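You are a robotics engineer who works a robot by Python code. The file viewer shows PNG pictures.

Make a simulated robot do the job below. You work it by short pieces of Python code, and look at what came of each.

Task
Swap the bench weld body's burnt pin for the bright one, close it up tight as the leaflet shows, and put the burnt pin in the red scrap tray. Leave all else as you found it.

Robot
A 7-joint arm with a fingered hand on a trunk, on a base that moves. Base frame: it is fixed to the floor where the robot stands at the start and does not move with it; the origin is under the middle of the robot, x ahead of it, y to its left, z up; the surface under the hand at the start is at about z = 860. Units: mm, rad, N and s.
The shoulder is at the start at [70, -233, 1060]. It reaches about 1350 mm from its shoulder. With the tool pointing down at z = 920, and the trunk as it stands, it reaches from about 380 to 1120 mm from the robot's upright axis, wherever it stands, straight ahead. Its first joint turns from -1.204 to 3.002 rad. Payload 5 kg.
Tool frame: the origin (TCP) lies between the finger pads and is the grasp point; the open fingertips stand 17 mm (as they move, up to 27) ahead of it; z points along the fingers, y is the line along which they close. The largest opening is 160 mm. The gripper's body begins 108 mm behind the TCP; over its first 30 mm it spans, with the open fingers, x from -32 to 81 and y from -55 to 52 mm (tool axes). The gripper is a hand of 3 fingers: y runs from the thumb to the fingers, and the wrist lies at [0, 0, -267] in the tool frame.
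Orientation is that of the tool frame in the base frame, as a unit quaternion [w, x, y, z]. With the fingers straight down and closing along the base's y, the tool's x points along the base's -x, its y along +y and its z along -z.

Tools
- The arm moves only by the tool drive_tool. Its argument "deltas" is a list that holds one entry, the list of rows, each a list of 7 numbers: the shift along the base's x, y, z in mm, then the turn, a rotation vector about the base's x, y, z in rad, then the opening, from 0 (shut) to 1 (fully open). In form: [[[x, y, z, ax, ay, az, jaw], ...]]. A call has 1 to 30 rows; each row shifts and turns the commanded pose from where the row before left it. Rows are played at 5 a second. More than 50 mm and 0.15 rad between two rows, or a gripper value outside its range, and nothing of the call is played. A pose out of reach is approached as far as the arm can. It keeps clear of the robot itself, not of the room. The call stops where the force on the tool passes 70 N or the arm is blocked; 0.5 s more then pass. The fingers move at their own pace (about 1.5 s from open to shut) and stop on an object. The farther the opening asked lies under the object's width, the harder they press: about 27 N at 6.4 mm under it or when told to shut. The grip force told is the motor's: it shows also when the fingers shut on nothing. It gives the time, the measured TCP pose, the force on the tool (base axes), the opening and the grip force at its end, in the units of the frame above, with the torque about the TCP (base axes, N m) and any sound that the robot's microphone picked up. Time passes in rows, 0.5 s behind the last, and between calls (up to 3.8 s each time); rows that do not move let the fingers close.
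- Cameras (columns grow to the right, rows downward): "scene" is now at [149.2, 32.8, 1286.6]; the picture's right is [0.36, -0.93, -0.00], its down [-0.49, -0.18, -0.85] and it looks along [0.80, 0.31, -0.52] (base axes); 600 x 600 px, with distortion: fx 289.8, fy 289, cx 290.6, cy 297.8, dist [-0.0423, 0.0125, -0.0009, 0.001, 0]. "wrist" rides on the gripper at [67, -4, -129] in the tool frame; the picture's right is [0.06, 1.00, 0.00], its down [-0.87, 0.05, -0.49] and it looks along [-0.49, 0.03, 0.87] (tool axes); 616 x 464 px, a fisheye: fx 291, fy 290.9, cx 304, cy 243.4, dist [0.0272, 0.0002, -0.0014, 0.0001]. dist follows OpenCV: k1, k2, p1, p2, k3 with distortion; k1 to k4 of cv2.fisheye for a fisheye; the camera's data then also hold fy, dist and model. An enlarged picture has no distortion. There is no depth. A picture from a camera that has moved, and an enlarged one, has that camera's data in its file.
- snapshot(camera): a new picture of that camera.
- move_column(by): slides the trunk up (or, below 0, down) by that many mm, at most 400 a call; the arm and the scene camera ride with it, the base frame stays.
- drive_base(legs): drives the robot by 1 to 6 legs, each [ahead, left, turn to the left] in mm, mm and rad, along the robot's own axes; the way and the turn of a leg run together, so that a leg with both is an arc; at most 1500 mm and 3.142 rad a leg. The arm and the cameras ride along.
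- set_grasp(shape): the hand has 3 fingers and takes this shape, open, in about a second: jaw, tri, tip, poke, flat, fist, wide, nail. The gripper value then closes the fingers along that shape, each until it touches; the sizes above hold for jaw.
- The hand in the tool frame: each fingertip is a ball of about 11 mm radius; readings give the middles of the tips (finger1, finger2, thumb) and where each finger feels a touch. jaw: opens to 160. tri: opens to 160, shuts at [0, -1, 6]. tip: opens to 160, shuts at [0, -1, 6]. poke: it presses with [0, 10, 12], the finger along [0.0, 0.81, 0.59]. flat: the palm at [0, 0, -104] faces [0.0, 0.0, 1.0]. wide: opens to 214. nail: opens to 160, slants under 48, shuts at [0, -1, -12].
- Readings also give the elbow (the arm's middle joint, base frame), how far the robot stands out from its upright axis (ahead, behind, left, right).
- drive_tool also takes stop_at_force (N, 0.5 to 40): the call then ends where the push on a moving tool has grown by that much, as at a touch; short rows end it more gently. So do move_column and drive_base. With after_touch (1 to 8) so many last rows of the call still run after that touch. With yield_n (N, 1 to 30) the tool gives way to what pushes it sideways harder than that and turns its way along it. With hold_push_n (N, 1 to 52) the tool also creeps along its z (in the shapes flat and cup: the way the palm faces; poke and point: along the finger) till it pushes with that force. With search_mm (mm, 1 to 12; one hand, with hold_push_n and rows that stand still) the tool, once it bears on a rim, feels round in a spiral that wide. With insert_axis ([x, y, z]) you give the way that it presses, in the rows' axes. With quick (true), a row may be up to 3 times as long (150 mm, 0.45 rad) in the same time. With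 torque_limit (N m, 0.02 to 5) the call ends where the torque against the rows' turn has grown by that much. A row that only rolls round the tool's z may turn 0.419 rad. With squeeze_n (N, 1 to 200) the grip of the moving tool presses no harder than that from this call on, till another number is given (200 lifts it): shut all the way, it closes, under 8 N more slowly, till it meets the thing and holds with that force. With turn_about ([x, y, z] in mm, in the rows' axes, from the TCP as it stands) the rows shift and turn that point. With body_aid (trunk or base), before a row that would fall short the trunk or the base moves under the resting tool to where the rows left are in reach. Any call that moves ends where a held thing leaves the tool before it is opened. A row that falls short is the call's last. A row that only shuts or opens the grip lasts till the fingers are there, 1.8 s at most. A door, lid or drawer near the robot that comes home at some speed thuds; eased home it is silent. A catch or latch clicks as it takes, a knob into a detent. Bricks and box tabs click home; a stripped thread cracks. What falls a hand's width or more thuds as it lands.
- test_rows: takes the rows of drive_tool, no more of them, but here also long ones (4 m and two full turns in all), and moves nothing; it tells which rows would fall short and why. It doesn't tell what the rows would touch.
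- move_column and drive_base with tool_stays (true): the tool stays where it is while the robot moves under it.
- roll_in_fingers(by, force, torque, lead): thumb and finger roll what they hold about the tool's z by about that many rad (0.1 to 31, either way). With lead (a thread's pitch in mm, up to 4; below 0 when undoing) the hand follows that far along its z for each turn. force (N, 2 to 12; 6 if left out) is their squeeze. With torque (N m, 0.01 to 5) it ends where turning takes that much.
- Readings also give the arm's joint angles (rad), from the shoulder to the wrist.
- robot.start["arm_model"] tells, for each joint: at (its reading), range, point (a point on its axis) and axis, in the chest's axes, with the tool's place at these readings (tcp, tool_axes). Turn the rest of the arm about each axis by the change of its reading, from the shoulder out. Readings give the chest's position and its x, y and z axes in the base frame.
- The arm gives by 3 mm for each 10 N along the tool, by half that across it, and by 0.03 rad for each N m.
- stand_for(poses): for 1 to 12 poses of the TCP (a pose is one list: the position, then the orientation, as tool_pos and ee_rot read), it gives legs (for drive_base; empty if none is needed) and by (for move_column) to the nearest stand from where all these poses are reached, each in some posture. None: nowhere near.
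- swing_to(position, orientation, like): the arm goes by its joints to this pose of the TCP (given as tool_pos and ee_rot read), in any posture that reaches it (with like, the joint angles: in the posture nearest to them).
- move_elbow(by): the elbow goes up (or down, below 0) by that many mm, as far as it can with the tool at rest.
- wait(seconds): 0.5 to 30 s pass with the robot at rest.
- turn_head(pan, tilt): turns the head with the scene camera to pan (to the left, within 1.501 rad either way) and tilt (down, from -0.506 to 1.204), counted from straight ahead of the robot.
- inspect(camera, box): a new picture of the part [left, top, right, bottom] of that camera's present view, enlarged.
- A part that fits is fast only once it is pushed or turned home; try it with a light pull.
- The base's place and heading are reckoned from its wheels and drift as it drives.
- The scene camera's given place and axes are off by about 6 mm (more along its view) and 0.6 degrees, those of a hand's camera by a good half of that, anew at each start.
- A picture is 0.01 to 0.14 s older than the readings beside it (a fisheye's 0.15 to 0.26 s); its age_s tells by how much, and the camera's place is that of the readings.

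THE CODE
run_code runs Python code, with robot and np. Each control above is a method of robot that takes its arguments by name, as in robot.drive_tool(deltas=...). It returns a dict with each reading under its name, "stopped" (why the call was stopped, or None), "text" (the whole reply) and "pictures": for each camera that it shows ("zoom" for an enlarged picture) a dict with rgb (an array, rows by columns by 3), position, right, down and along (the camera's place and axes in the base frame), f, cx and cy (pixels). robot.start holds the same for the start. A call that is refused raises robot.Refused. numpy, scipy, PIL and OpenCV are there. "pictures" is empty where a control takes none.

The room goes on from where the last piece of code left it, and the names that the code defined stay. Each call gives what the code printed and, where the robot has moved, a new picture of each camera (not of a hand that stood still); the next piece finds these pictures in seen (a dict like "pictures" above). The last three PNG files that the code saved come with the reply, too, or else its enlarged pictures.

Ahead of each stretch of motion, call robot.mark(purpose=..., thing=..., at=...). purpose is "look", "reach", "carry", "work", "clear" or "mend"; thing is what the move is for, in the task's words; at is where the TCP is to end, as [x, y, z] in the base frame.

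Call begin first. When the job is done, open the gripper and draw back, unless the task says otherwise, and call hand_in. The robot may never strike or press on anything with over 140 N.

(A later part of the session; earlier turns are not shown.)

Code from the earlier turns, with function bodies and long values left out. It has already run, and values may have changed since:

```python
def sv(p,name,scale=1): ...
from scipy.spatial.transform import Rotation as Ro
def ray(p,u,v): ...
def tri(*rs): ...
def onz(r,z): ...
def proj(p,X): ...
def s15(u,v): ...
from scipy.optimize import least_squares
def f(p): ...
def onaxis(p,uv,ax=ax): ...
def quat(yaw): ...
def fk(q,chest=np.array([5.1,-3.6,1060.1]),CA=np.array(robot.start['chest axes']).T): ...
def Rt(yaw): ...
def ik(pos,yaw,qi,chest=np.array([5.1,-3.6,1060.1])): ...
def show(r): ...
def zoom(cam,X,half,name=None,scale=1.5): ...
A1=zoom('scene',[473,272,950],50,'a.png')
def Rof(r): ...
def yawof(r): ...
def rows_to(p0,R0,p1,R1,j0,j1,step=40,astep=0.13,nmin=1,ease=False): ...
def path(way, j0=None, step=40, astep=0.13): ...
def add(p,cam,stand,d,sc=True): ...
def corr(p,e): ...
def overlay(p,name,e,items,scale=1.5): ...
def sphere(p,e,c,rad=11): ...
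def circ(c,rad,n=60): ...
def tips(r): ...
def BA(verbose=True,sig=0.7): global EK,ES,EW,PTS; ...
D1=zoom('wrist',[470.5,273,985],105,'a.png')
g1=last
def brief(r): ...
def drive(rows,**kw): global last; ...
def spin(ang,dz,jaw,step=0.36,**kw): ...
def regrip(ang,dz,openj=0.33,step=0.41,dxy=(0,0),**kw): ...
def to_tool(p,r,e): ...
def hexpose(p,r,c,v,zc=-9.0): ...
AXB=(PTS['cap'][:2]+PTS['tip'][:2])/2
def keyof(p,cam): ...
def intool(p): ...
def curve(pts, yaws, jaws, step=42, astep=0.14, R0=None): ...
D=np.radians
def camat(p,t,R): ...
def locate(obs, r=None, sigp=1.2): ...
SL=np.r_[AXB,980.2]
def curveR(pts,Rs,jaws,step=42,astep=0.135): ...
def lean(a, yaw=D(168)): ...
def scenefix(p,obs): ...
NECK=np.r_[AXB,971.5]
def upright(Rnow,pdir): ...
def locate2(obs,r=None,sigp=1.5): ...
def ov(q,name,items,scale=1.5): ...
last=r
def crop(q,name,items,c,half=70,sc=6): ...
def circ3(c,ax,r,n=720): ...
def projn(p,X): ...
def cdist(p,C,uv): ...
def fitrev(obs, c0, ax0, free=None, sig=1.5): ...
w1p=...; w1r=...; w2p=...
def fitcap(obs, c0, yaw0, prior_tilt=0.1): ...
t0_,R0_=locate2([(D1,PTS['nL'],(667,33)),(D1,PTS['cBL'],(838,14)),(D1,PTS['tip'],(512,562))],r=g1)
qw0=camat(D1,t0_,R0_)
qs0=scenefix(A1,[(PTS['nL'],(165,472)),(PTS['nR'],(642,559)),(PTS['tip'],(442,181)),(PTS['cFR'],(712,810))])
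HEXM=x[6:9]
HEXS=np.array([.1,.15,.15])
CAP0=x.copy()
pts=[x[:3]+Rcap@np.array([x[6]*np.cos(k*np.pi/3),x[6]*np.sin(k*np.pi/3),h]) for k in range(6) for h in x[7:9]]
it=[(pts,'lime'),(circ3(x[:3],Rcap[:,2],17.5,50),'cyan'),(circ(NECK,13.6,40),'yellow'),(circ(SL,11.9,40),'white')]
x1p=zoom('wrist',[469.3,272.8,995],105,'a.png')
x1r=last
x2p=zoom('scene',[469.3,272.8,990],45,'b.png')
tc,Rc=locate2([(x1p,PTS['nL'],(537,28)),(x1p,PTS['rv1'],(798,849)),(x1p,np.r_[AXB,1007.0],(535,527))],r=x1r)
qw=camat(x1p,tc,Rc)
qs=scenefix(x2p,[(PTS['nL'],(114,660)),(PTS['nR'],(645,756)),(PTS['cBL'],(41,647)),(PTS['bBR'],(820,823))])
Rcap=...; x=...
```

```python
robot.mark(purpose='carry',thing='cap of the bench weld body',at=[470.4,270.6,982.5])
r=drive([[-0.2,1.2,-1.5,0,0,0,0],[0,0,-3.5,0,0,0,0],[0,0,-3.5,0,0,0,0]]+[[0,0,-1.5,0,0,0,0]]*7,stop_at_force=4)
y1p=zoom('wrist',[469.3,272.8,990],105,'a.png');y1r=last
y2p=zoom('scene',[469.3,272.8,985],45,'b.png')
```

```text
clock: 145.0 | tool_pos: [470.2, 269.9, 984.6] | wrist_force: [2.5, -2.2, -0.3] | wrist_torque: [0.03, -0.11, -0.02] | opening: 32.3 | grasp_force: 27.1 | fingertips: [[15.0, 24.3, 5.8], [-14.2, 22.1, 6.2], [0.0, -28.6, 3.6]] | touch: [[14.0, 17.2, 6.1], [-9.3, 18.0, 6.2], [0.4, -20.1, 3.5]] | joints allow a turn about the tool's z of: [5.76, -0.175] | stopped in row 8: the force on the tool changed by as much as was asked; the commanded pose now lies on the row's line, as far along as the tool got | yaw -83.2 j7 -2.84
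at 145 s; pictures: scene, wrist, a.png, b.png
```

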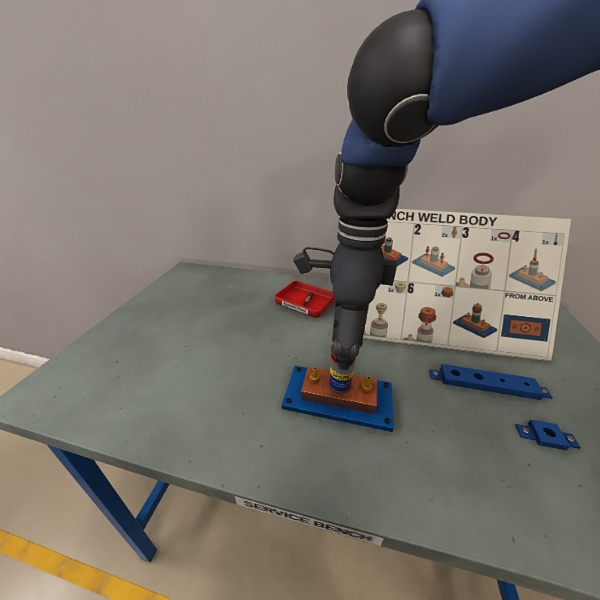

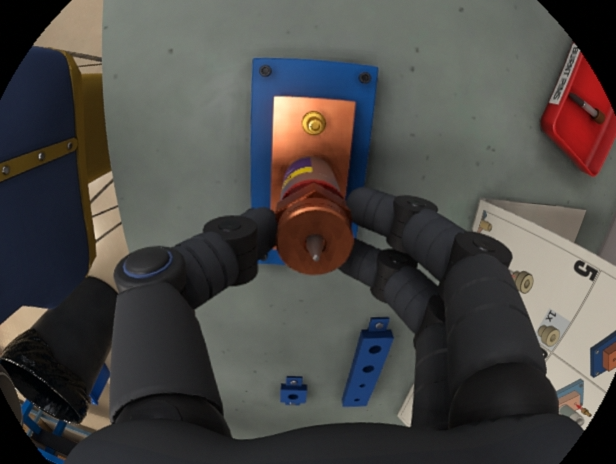

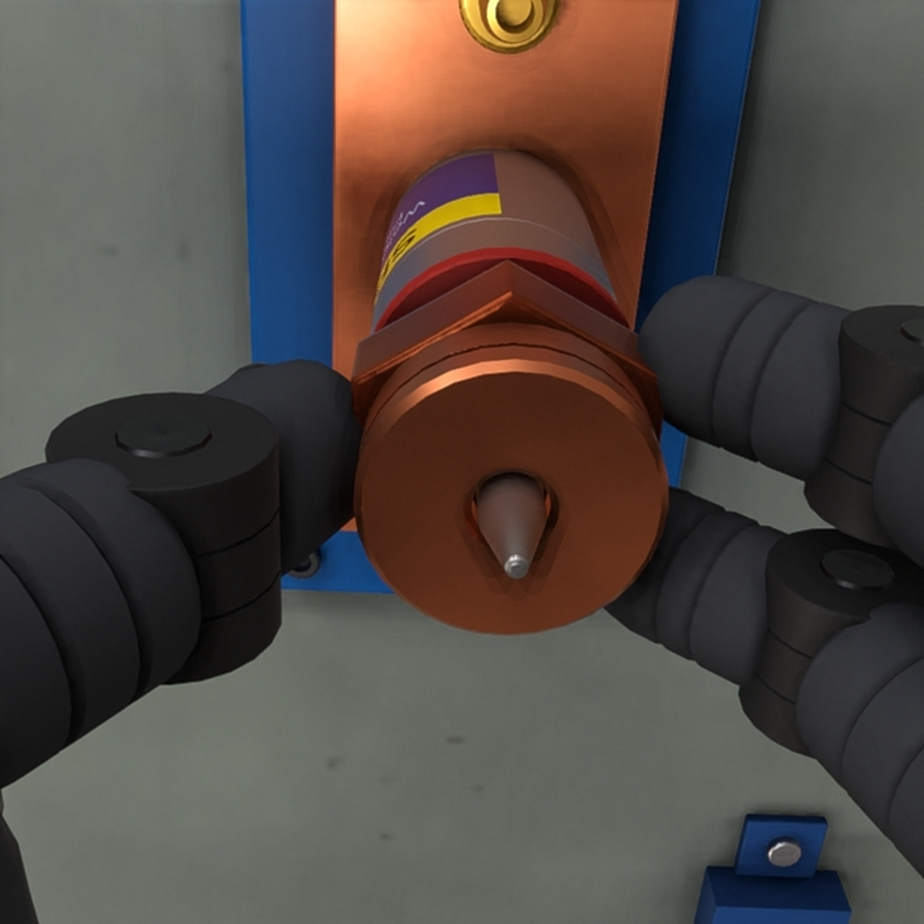

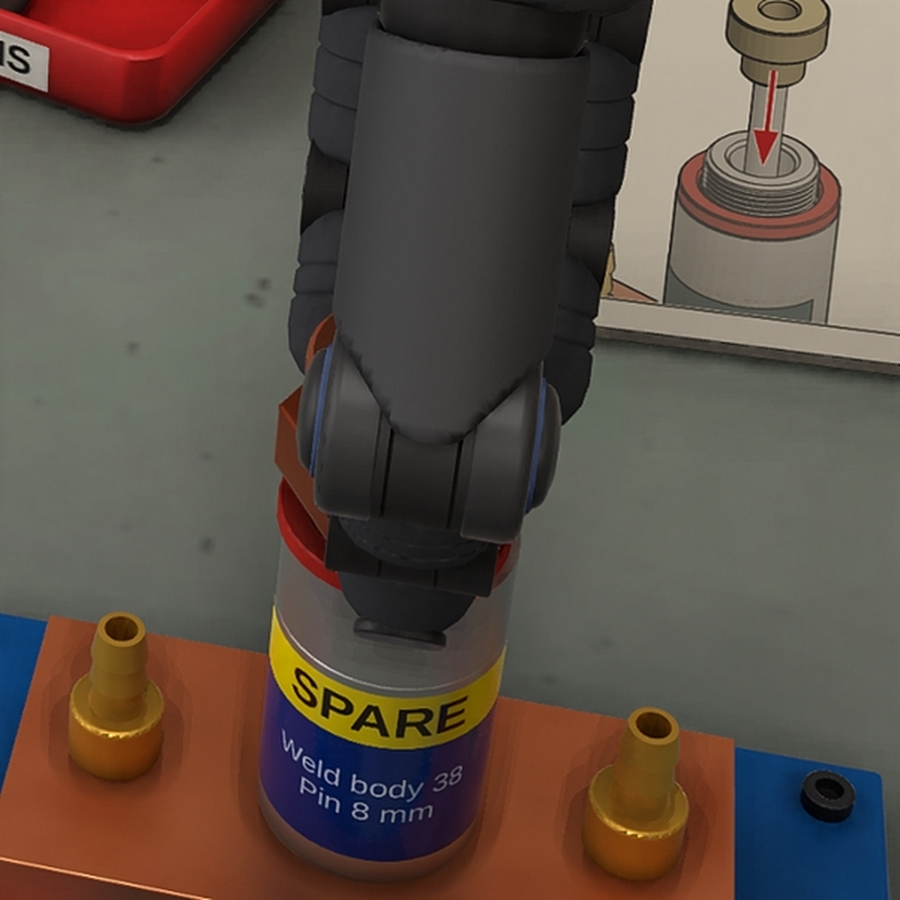

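```python
tc,Rc=locate2([(y1p,PTS['nL'],(515,9)),(y1p,PTS['rv1'],(784,853)),(y1p,np.r_[AXB,1007.0],(516,567))],r=y1r)
qw=camat(y1p,tc,Rc);qs=scenefix(y2p,[(PTS['nL'],(121,629)),(PTS['nR'],(652,724)),(PTS['cBL'],(49,616)),(PTS['bBR'],(828,791))])
x,Rcap=fitcap([(qw,'c',(512,511)),(qw,(0,'t'),(512,293)),(qw,(0,'b'),(507,261)),(qw,(-1,'t'),(355,383)),(qw,(-1,'b'),(358,344)),
 (qs,(0,'t'),(279,404)),(qs,(0,'b'),(275,464))],np.r_[AXB,995],D(281),prior_tilt=0.01)
ecc=Rc.T@(x[:3]-tc);print(ecc)
def screw(ang,dz,ecc=(0,0),step=0.3,pre=None,**kw):
    n=int(np.ceil(abs(ang)/step));y0=yawof(last);e=np.array([ecc[0],ecc[1],0]);rows=[] if pre is None else [[*pre,0,0,0,0]]
    for i in range(n):
        s_=-(Rt(y0+ang*(i+1)/n)-Rt(y0+ang*i/n))@e;rows.append([s_[0],s_[1],dz/n,0,0,ang/n,0])
    return drive(rows,**kw)
if 992<x[2]<996.5 and np.abs(x[3:5]).max()<0.03:
    robot.mark(purpose='work',thing='cap of the bench weld body',at=[469.3,272.8,982])
    r=screw(-D(150),-1.2,ecc[:2],step=0.22,pre=[0.4,-0.3,-1.2],torque_limit=0.3)
    z1p=zoom('wrist',[469.3,272.8,990],105,'a.png');z1pr=last
    z2p=zoom('scene',[469.3,272.8,985],45,'b.png')
```

```text
tcp [470.51 270.76 982.73] read [470.2 269.9 984.6] rot [-2.15 -1.54  2.27] res [-0.21  0.4   0.51  0.12 -0.   -0.44]
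scene res [-0.41 -0.34  0.85  0.4   0.16  0.1  -0.6  -0.15]
top [469.52 272.54 994.  ] rot [ -0.1    0.22 280.47] model [21.8  11.65 24.25] sd [0.17 0.24 0.36] [0.49 0.49 0.5 ] 
res [ 0.51 -1.59 -0.37  0.66 -0.14 -0.19 -2.03 -0.32  0.74 -0.06  1.36  0.14
  0.29 -1.25 -0.17  0.38  0.39  0.07  0.28]
[  1.9   -0.67 -11.27]
clock: 147.9 | tool_pos: [467.3, 274.0, 981.8] | wrist_force: [-2.3, -3.1, 3.0] | wrist_torque: [-0.05, 0.06, 0.03] | opening: 32.3 | grasp_force: 26.8 | fingertips: [[15.0, 24.3, 5.8], [-15.1, 20.9, 5.9], [0.0, -28.6, 3.6]] | touch: [[15.3, 16.9, 6.2], [-9.7, 16.5, 5.8], [0.7, -20.5, 4.8]] | joints allow a turn about the tool's z of: [3.142, -2.793] | yaw 127.0 j7 -0.255
at 148 s; pictures: scene, wrist, a.png, b.png
```

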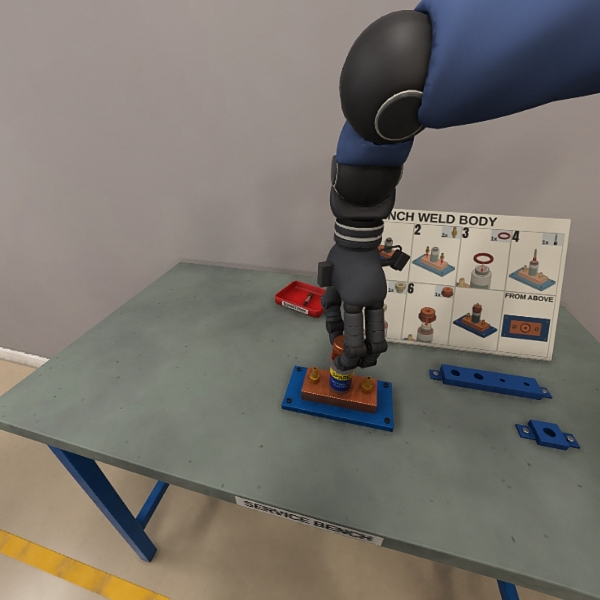

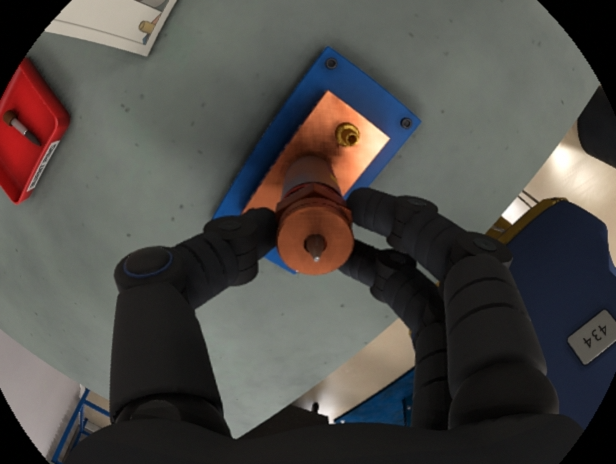

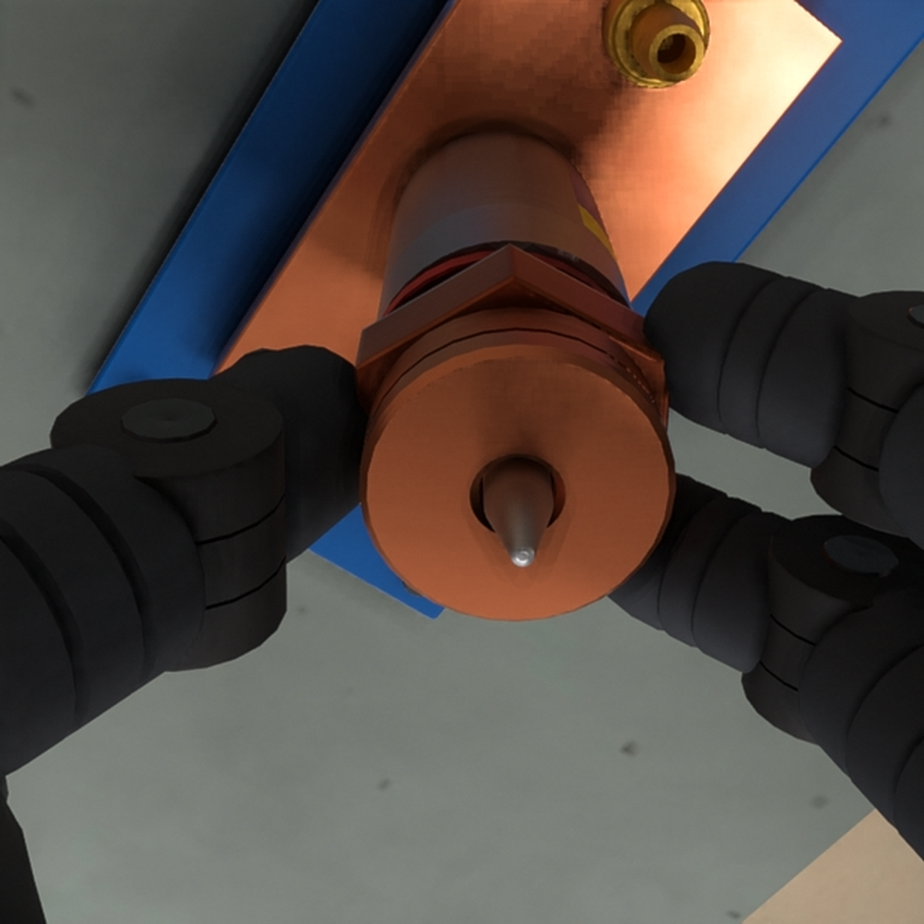

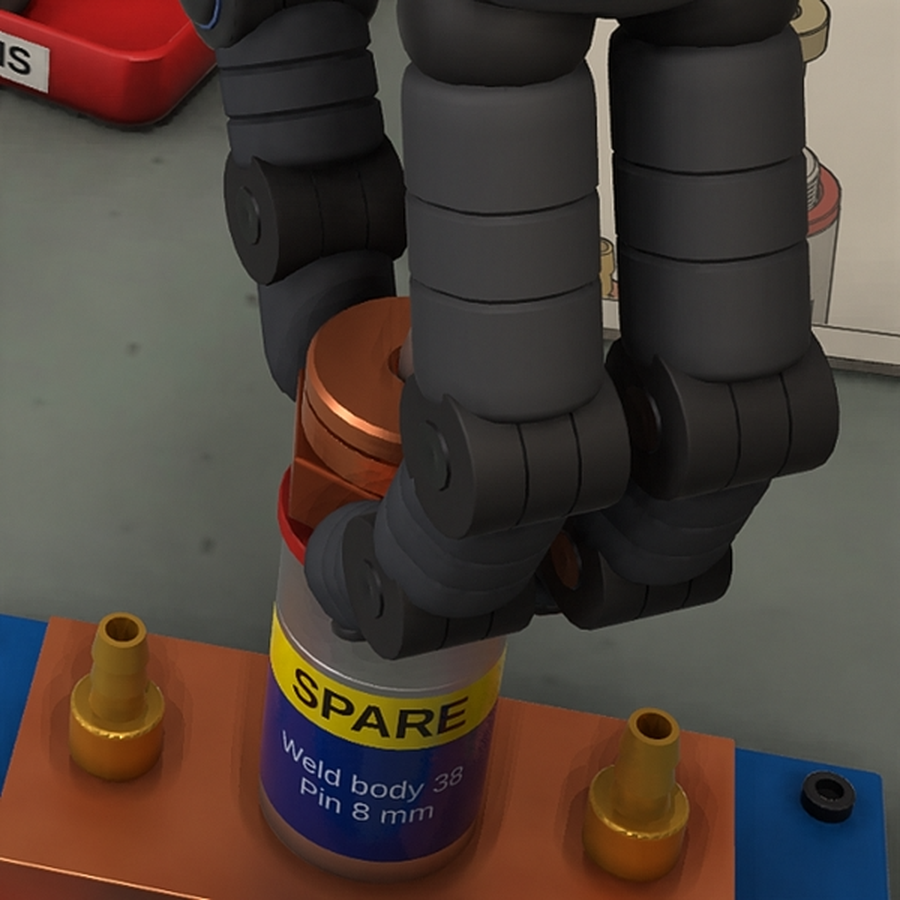

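```python
robot.mark(purpose='work',thing='cap of the bench weld body',at=[469.3,272.8,981])
r=screw(-D(178),-0.6,(2.0,-0.5),step=0.35,pre=[-0.35,-0.45,0],torque_limit=0.3)
aa1=zoom('wrist',[469.3,272.8,990],105,'a.png');aa1r=last
aa2=zoom('scene',[469.3,272.8,985],45,'b.png')
```

```text
clock: 150.4 | tool_pos: [471.3, 271.6, 980.6] | wrist_force: [1.9, 0.3, 3.2] | wrist_torque: [0.0, -0.06, 0.03] | opening: 32.2 | grasp_force: 26.9 | fingertips: [[14.7, 24.9, 5.7], [-15.1, 20.9, 5.9], [0.0, -28.6, 3.6]] | touch: [[15.3, 17.4, 5.6], [-9.6, 17.6, 6.2], [0.9, -20.5, 4.6]] | joints allow a turn about the tool's z of: [0.175, -5.934] | yaw -51.3 j7 2.843
at 150 s; pictures: scene, wrist, a.png, b.png
```

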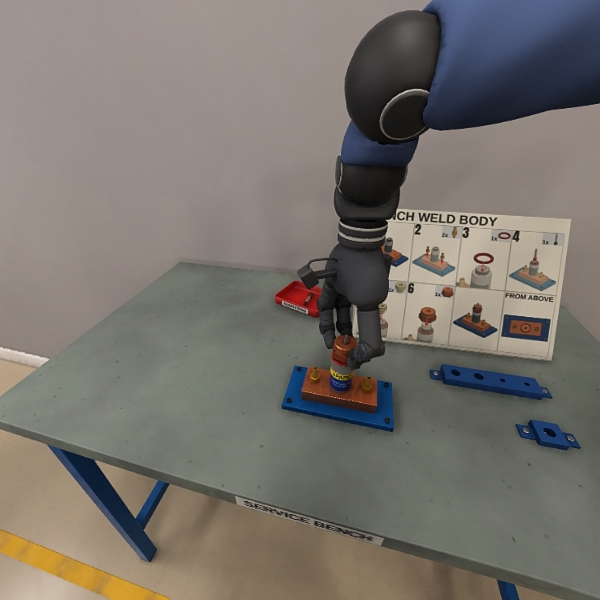

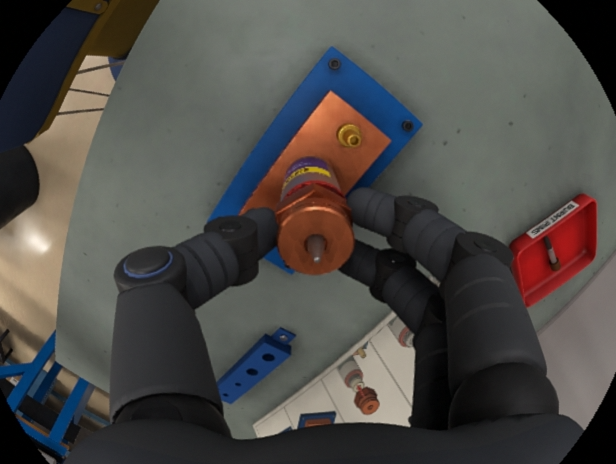

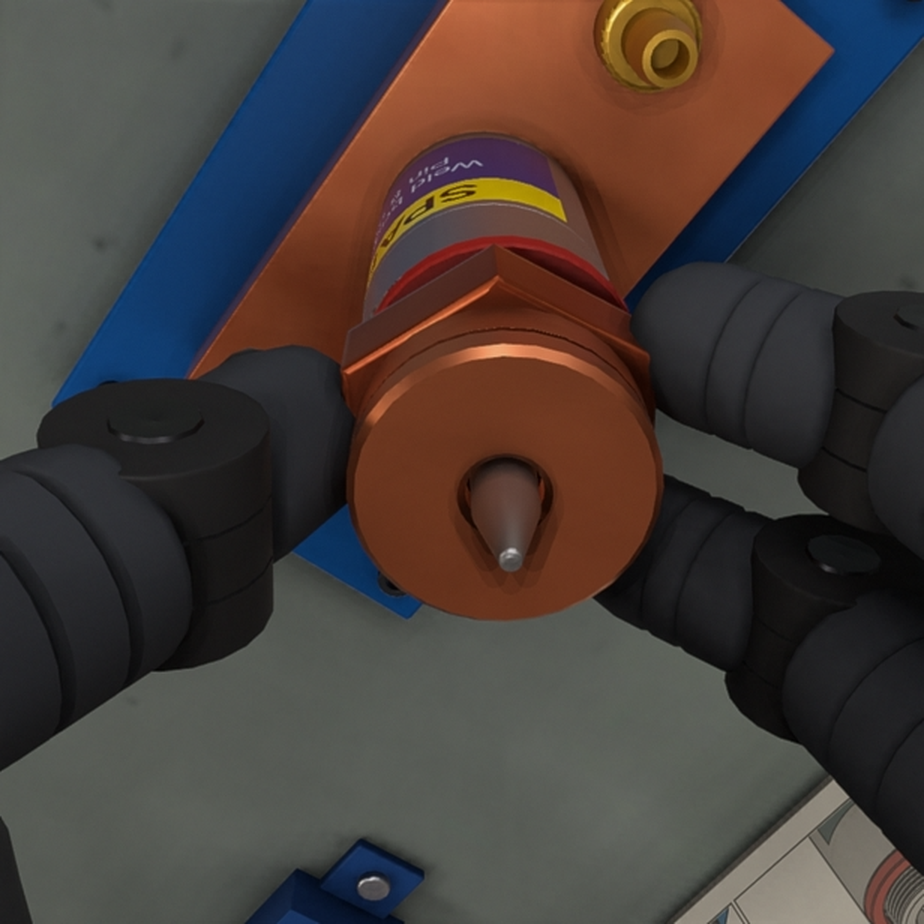

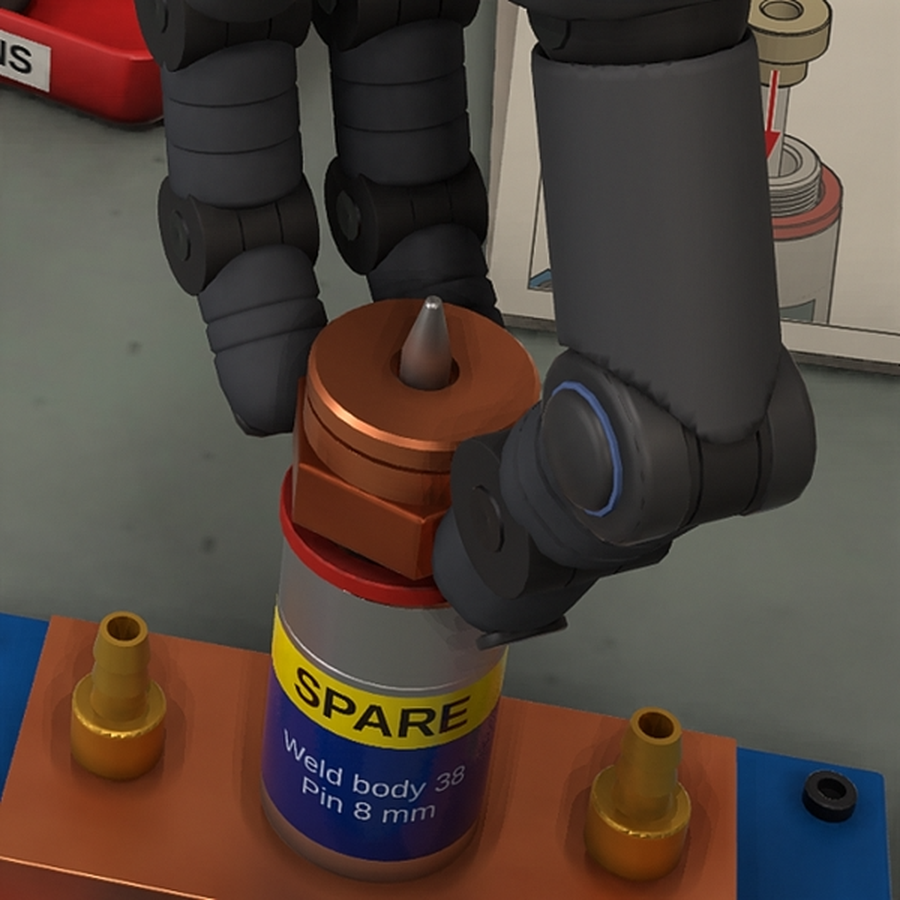

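```python
tc,Rc=locate2([(aa1,PTS['nL'],(669,57)),(aa1,PTS['rv1'],(373,887)),(aa1,PTS['cBL'],(835,51)),(aa1,np.r_[AXB,1007.0],(511,559))],r=aa1r)
qw=camat(aa1,tc,Rc);qs=scenefix(aa2,[(PTS['nL'],(123,628)),(PTS['nR'],(655,725)),(PTS['cBL'],(51,616)),(PTS['bBR'],(829,791))])
x,Rcap=fitcap([(qw,'c',(505,496)),(qw,(0,'t'),(497,278)),(qw,(0,'b'),(494,246)),(qw,(-1,'t'),(345,374)),(qw,(-1,'b'),(349,331)),
 (qs,'c',(426,370)),(qs,(0,'t'),(299,463)),(qs,(0,'b'),(292,522)),(qs,(-1,'t'),(422,517)),(qs,(-1,'b'),(414,578))],np.r_[AXB,992],D(-45),prior_tilt=0.02)
print(Rc.T@(x[:3]-tc),'raised by',x[2]-CAP0[2])
```

```text
tcp [471.04 271.55 981.46] read [471.3 271.6 980.6] rot [ 1.11 -0.61 19.73] res [-0.56  0.08  3.4   0.81 -1.31 -1.55 -0.05  0.6 ]
scene res [-0.37  0.19  0.33 -0.13  0.04 -0.09 -0.01  0.05]
top [469.32 272.82 993.08] rot [  0.46   0.61 -44.77] model [21.73 11.64 24.25] sd [0.25 0.18 0.31] [0.7  0.68 0.67] 
res [ 0.37 -0.84  0.98  0.7   0.19 -1.42 -2.2  -1.35  0.04  0.24 -1.63 -0.03
  0.96 -0.73  0.99 -0.96  1.31  1.08  0.68 -0.12  0.4   0.53 -0.27  0.
  0.33]
[  2.07  -0.42 -11.63] raised by 5.407369221985618
at 150 s; pictures: none, as the robot has not moved
```

```python
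robot.mark(purpose='work',thing='cap of the bench weld body',at=[469.3,272.8,982])
r=regrip(D(306.3),3.0,dxy=(-1.5,1.2))
ab0=zoom('wrist',[469.3,272.8,990],105,'c.png');ab0r=last
if abs(r['opening']-33)<1.8 and np.linalg.norm(r['wrist_force'])<10:
    r=screw(-D(300),-1.8,step=0.4,torque_limit=0.3)
ab1=zoom('wrist',[469.3,272.8,990],105,'a.png');ab1r=last
ab2=zoom('scene',[469.3,272.8,985],45,'b.png')
```

```text
clock: 156.9 | tool_pos: [469.2, 273.3, 982.6] | wrist_force: [2.1, -0.2, 0.0] | mean force: [-0.07, 0.22, -0.02] | wrist_torque: [0.01, -0.02, -0.01] | opening: 36.3 | grasp_force: 15.0 | fingertips: [[14.1, 25.5, 6.7], [-15.7, 26.7, 7.1], [0.2, -30.6, 3.7]] | touch: [[10.0, 18.5, 7.3], [-11.8, 18.5, 7.0], [0.2, -20.3, 4.4]] | joints allow a turn about the tool's z of: [5.411, -0.524] | yaw -105.0 j7 -2.436
at 157 s; pictures: scene, wrist, c.png, a.png, b.png
```

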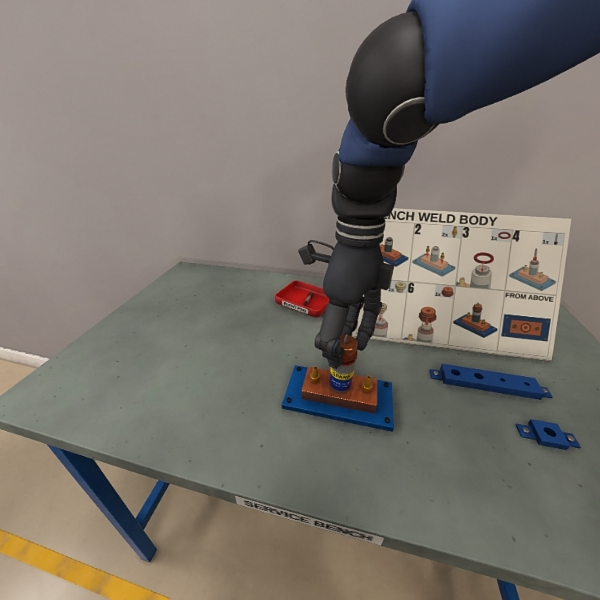

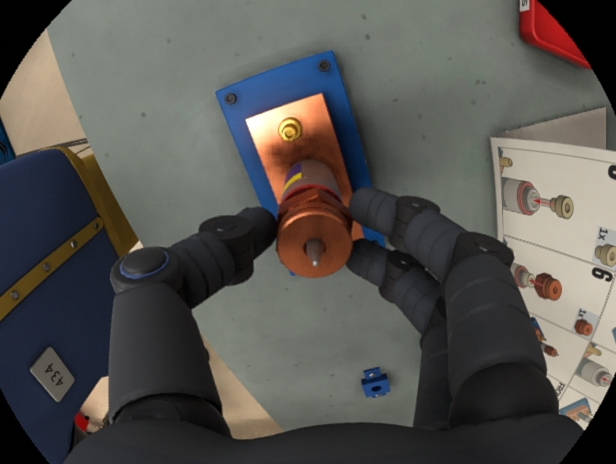

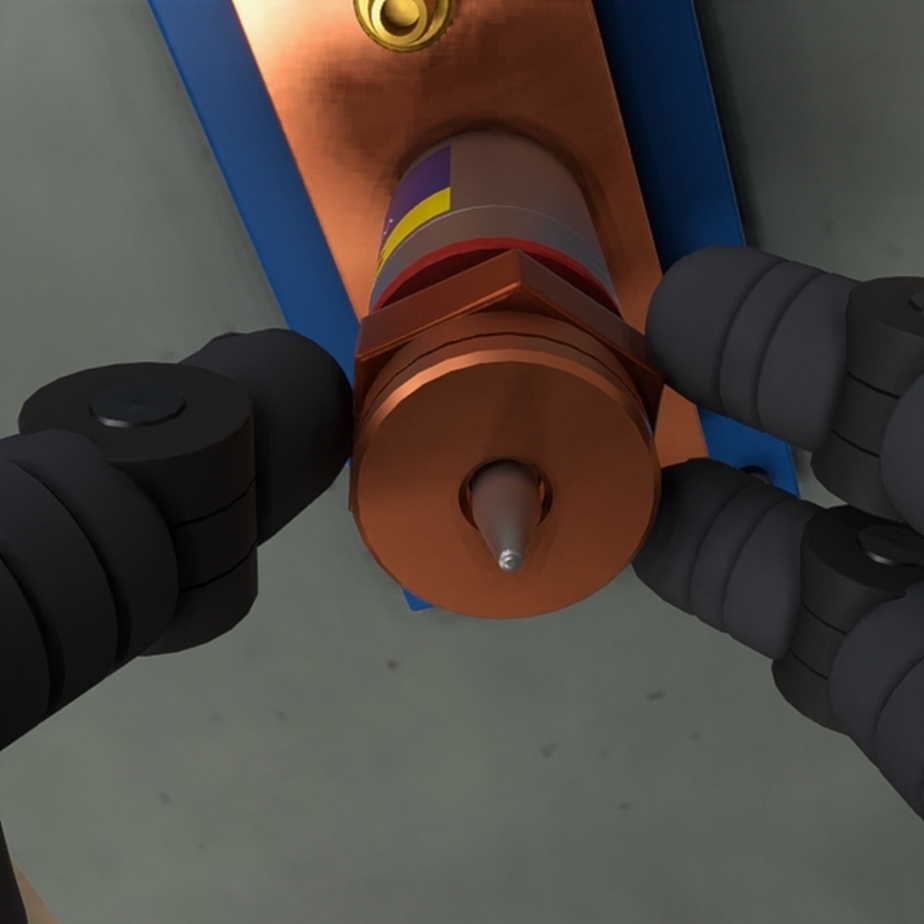

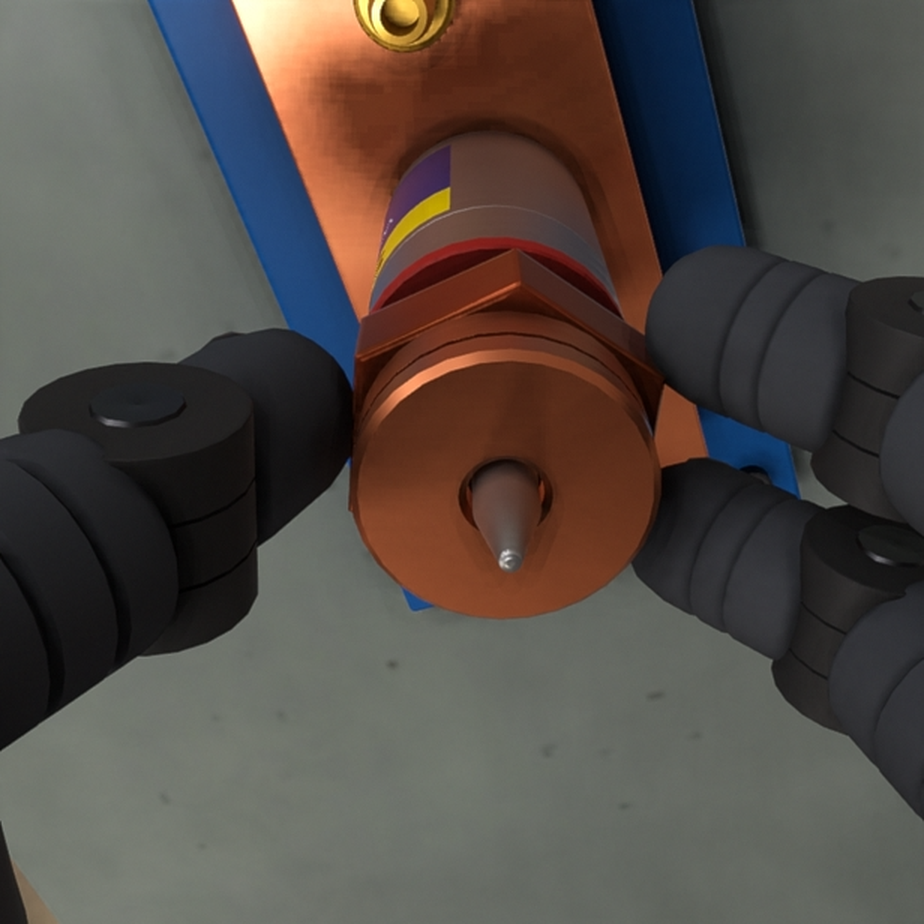

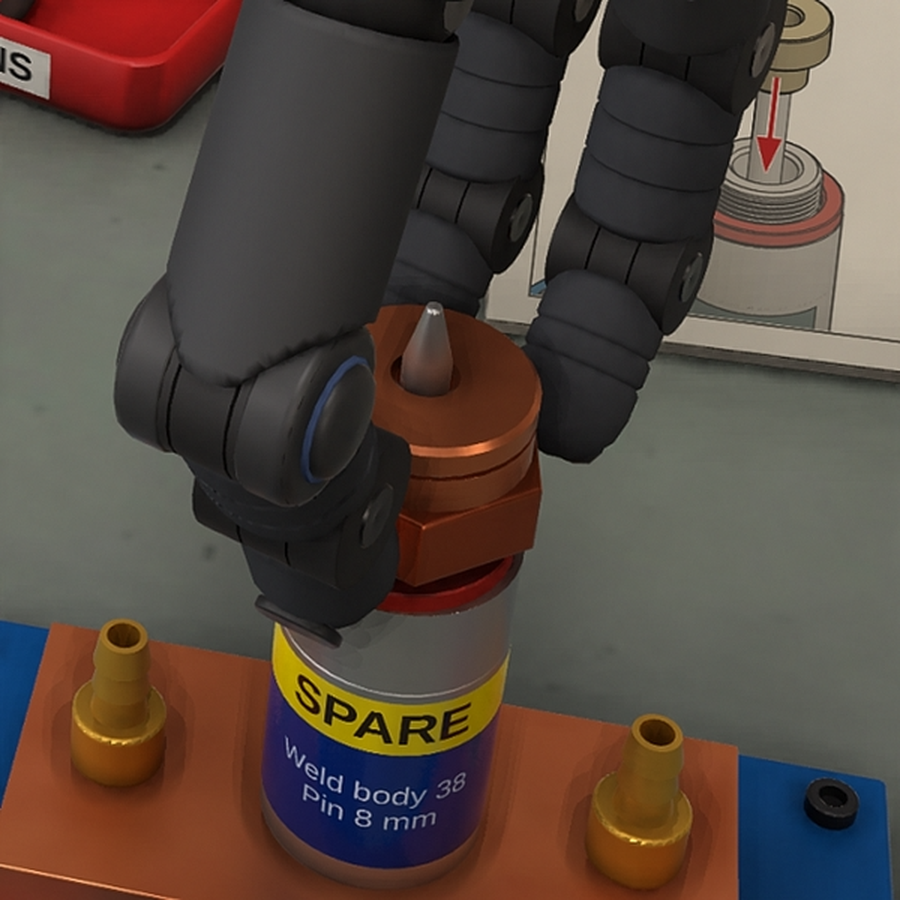

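```python
robot.mark(purpose='work',thing='cap of the bench weld body',at=[469.3,272.8,981])
r=screw(-D(300),-1.8,ecc=(0,-0.5),step=0.4,pre=[0,0,0],torque_limit=0.3)
ab1=zoom('wrist',[469.3,272.8,990],105,'a.png');ab1r=last
ab2=zoom('scene',[469.3,272.8,985],45,'b.png')
```

```text
clock: 160.6 | tool_pos: [468.3, 274.2, 982.0] | wrist_force: [-2.2, 1.2, -0.1] | wrist_torque: [0.03, -0.02, 0.04] | opening: 33.9 | grasp_force: 26.6 | fingertips: [[15.0, 24.2, 5.6], [-14.5, 24.9, 6.6], [0.1, -28.2, 4.0]] | touch: [[9.9, 19.5, 4.3], [-13.1, 18.8, 6.4], [0.8, -19.9, 3.7]] | joints allow a turn about the tool's z of: [0.175, -5.76] | yaw -45.0 j7 2.74
at 161 s; pictures: scene, wrist, a.png, b.png
```

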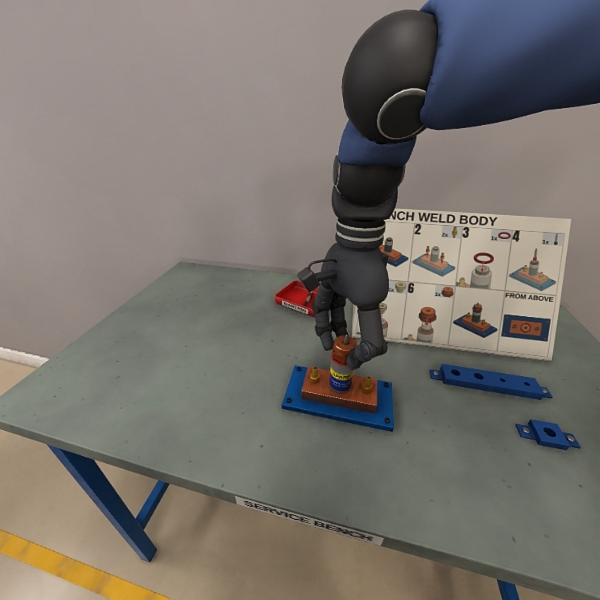

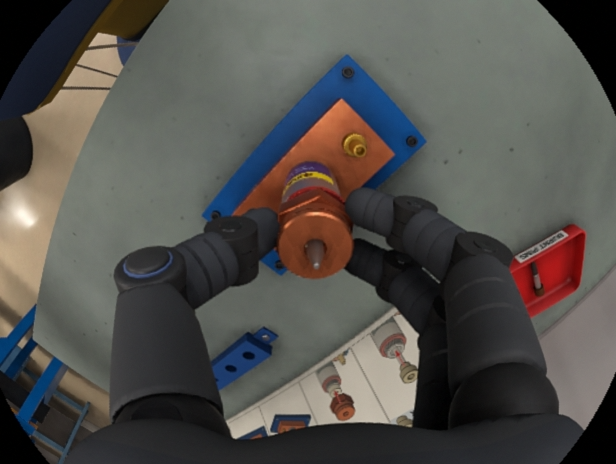

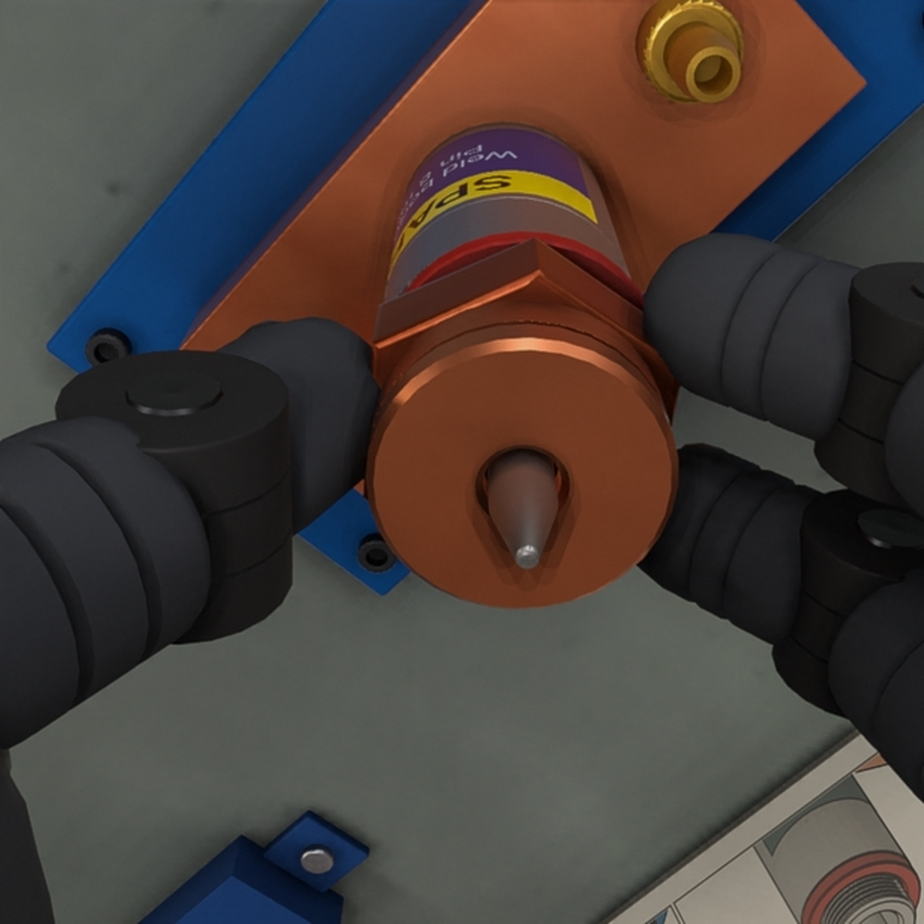

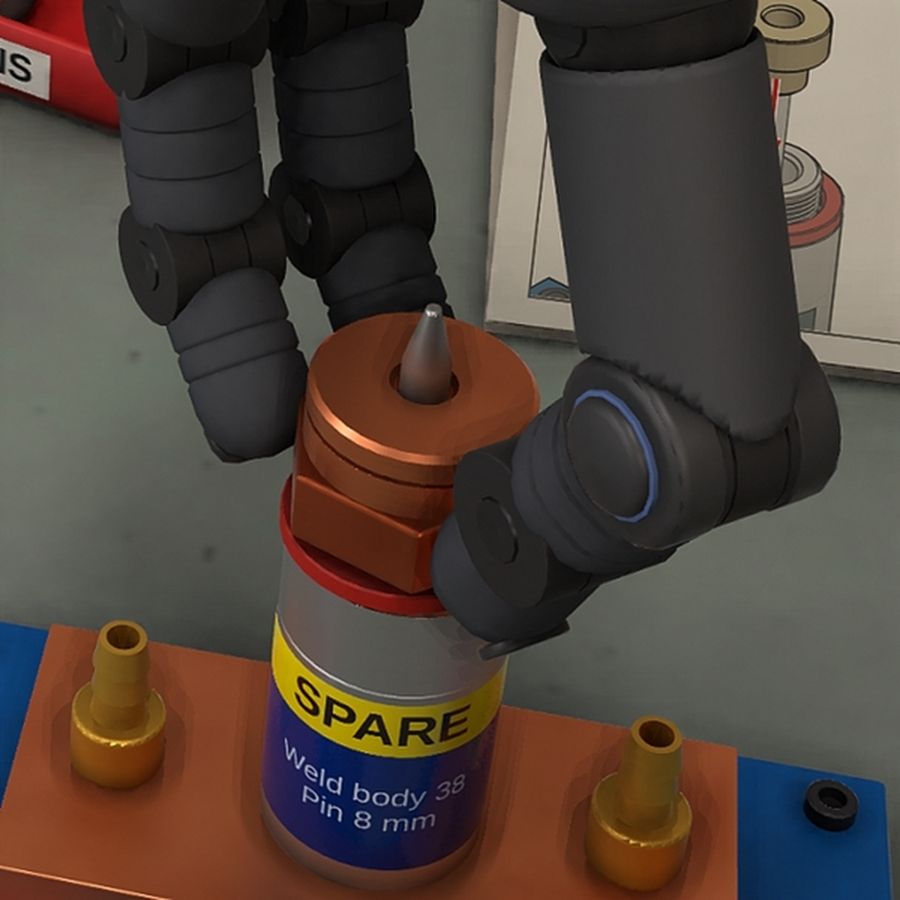

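```python
robot.mark(purpose='work',thing='cap of the bench weld body',at=[469.3,272.8,979])
for i in range(2):
    r=regrip(D(299),0.2,dxy=((0.3,-0.8) if i==0 else (0,0)))
    if not(31<r['opening']<38 and np.linalg.norm(r['wrist_force'])<10): break
    r=screw(-D(299),-1.6,ecc=(0,0),step=0.4,pre=[0,0,0],torque_limit=0.3)
    if r['stopped'] or np.linalg.norm(r['wrist_force'])>10: break
ac1=zoom('wrist',[469.3,272.8,990],105,'a.png');ac1r=last
ac2=zoom('scene',[469.3,272.8,985],45,'b.png')
```

```text
clock: 166.3 | tool_pos: [469.5, 271.3, 981.3] | wrist_force: [-1.7, 0.1, 0.5] | mean force: [-0.28, 0.01, 0.16] | wrist_torque: [-0.01, -0.05, -0.05] | opening: 31.5 | grasp_force: 27.2 | fingertips: [[15.3, 25.6, 6.0], [-14.5, 24.9, 6.6], [-0.3, -28.2, 4.9]] | touch: [[12.1, 20.2, 6.7], [-10.5, 19.3, 6.3], [0.3, -19.5, 4.7]] | joints allow a turn about the tool's z of: [5.411, -0.524] | yaw -105.9 j7 -2.419
clock: 169.8 | tool_pos: [468.5, 271.5, 979.9] | wrist_force: [-1.3, 2.2, -0.7] | wrist_torque: [0.0, -0.03, 0.02] | opening: 32.0 | grasp_force: 26.3 | fingertips: [[14.9, 27.3, 6.2], [-14.5, 24.9, 6.6], [-0.1, -27.2, 4.3]] | touch: [[11.8, 20.0, 6.0], [-9.9, 20.0, 5.8], [0.1, -19.2, 4.2]] | joints allow a turn about the tool's z of: [0.175, -5.76] | yaw -45.0 j7 2.74
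clock: 176.2 | tool_pos: [468.2, 271.9, 979.6] | wrist_force: [1.7, -2.1, -0.1] | mean force: [0.2, -0.27, -0.12] | wrist_torque: [0.02, -0.01, 0.01] | opening: 33.0 | grasp_force: 24.6 | fingertips: [[15.1, 26.1, 6.4], [-14.5, 24.9, 6.6], [0.0, -29.5, 3.9]] | touch: [[11.7, 19.4, 6.3], [-9.5, 19.1, 6.0], [-0.1, -18.8, 4.0]] | joints allow a turn about the tool's z of: [5.411, -0.524] | yaw -105.8 j7 -2.417
clock: 179.7 | tool_pos: [470.0, 271.0, 977.4] | wrist_force: [1.3, -1.2, 0.5] | wrist_torque: [-0.02, -0.04, 0.05] | opening: 32.7 | grasp_force: 24.9 | fingertips: [[15.1, 26.1, 6.4], [-14.5, 24.9, 6.6], [0.0, -29.5, 3.9]] | touch: [[13.5, 19.8, 6.6], [-8.6, 18.6, 5.8], [-0.3, -19.0, 3.6]] | joints allow a turn about the tool's z of: [0.175, -5.76] | yaw -45.0 j7 2.742
at 180 s; pictures: scene, wrist, a.png, b.png
```

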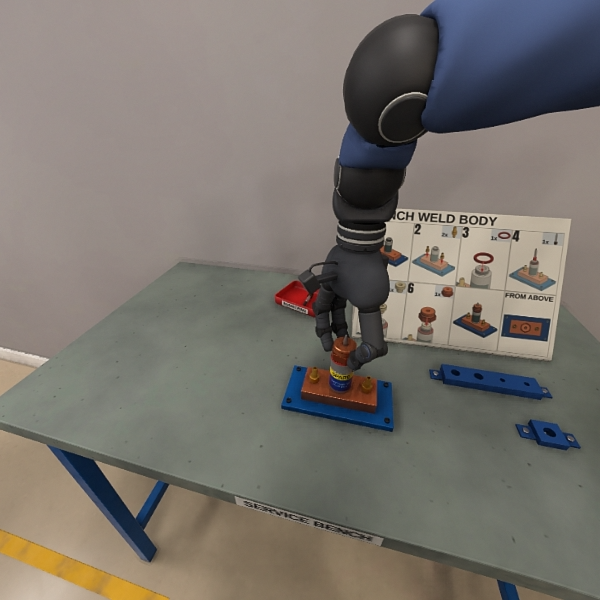

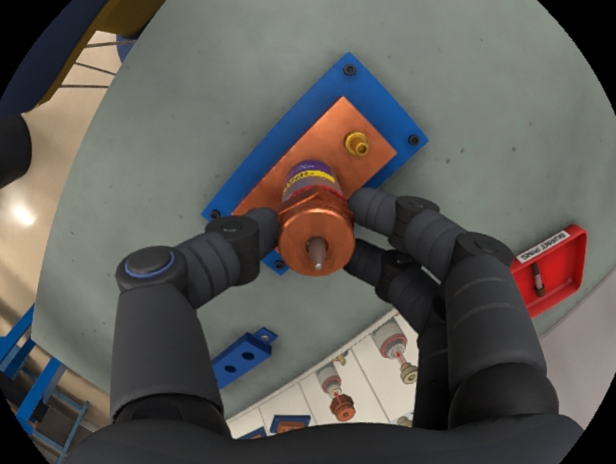

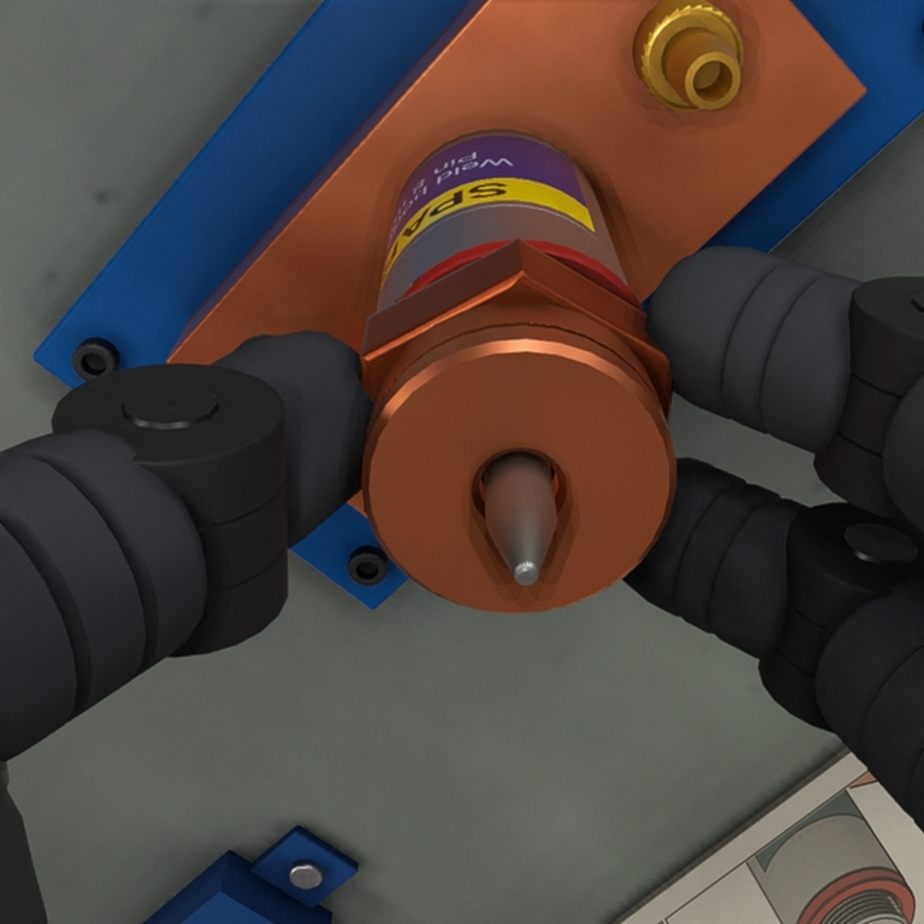

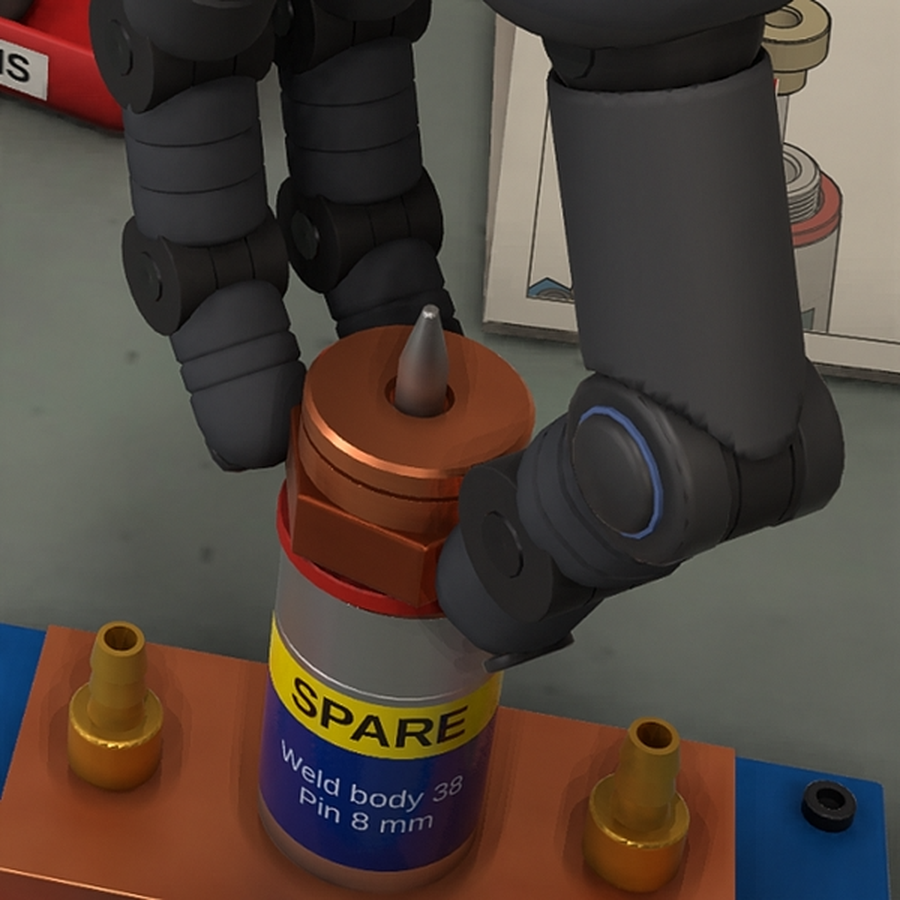

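```python
robot.mark(purpose='work',thing='cap of the bench weld body',at=[469.3,272.8,978])
r=regrip(D(303),0.5,dxy=(-0.3,0.5))
if 31<r['opening']<38 and np.linalg.norm(r['wrist_force'])<10:
    rows=[[0,0,0,0,0,0,0]]+[[0,0,-0.1,0,0,-0.36,0]]*9+[[0,0,-0.035,0,0,-0.135,0]]*16
    r=drive(rows,torque_limit=0.2)
ad1=zoom('wrist',[469.3,272.8,990],105,'a.png');ad1r=last
ad2=zoom('scene',[469.3,272.8,985],45,'b.png')
```

```text
clock: 185.4 | tool_pos: [470.5, 273.1, 977.3] | wrist_force: [-2.3, 0.2, -0.4] | mean force: [0.04, -0.04, 0.02] | wrist_torque: [0.0, -0.01, -0.03] | opening: 32.9 | grasp_force: 26.7 | fingertips: [[15.1, 26.1, 6.4], [-15.1, 25.5, 5.6], [0.0, -29.5, 3.9]] | touch: [[10.3, 19.1, 5.8], [-10.4, 18.5, 5.7], [-0.5, -19.0, 4.2]] | joints allow a turn about the tool's z of: [5.585, -0.524] | yaw -101.9 j7 -2.482
clock: 189.8 | tool_pos: [468.8, 272.9, 977.0] | wrist_force: [0.2, 2.3, -0.1] | wrist_torque: [-0.01, -0.02, -0.17] | opening: 32.3 | grasp_force: 27.2 | fingertips: [[15.1, 26.1, 6.4], [-15.1, 25.5, 5.6], [0.0, -29.5, 3.9]] | touch: [[11.0, 20.0, 6.5], [-12.5, 19.6, 5.9], [-0.1, -18.5, 4.6]] | joints allow a turn about the tool's z of: [1.222, -4.887] | stopped in row 20: the torque grew by the amount asked; the commanded pose is now the measured one | yaw 10.1 j7 1.787
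at 190 s; pictures: scene, wrist, a.png, b.png
```

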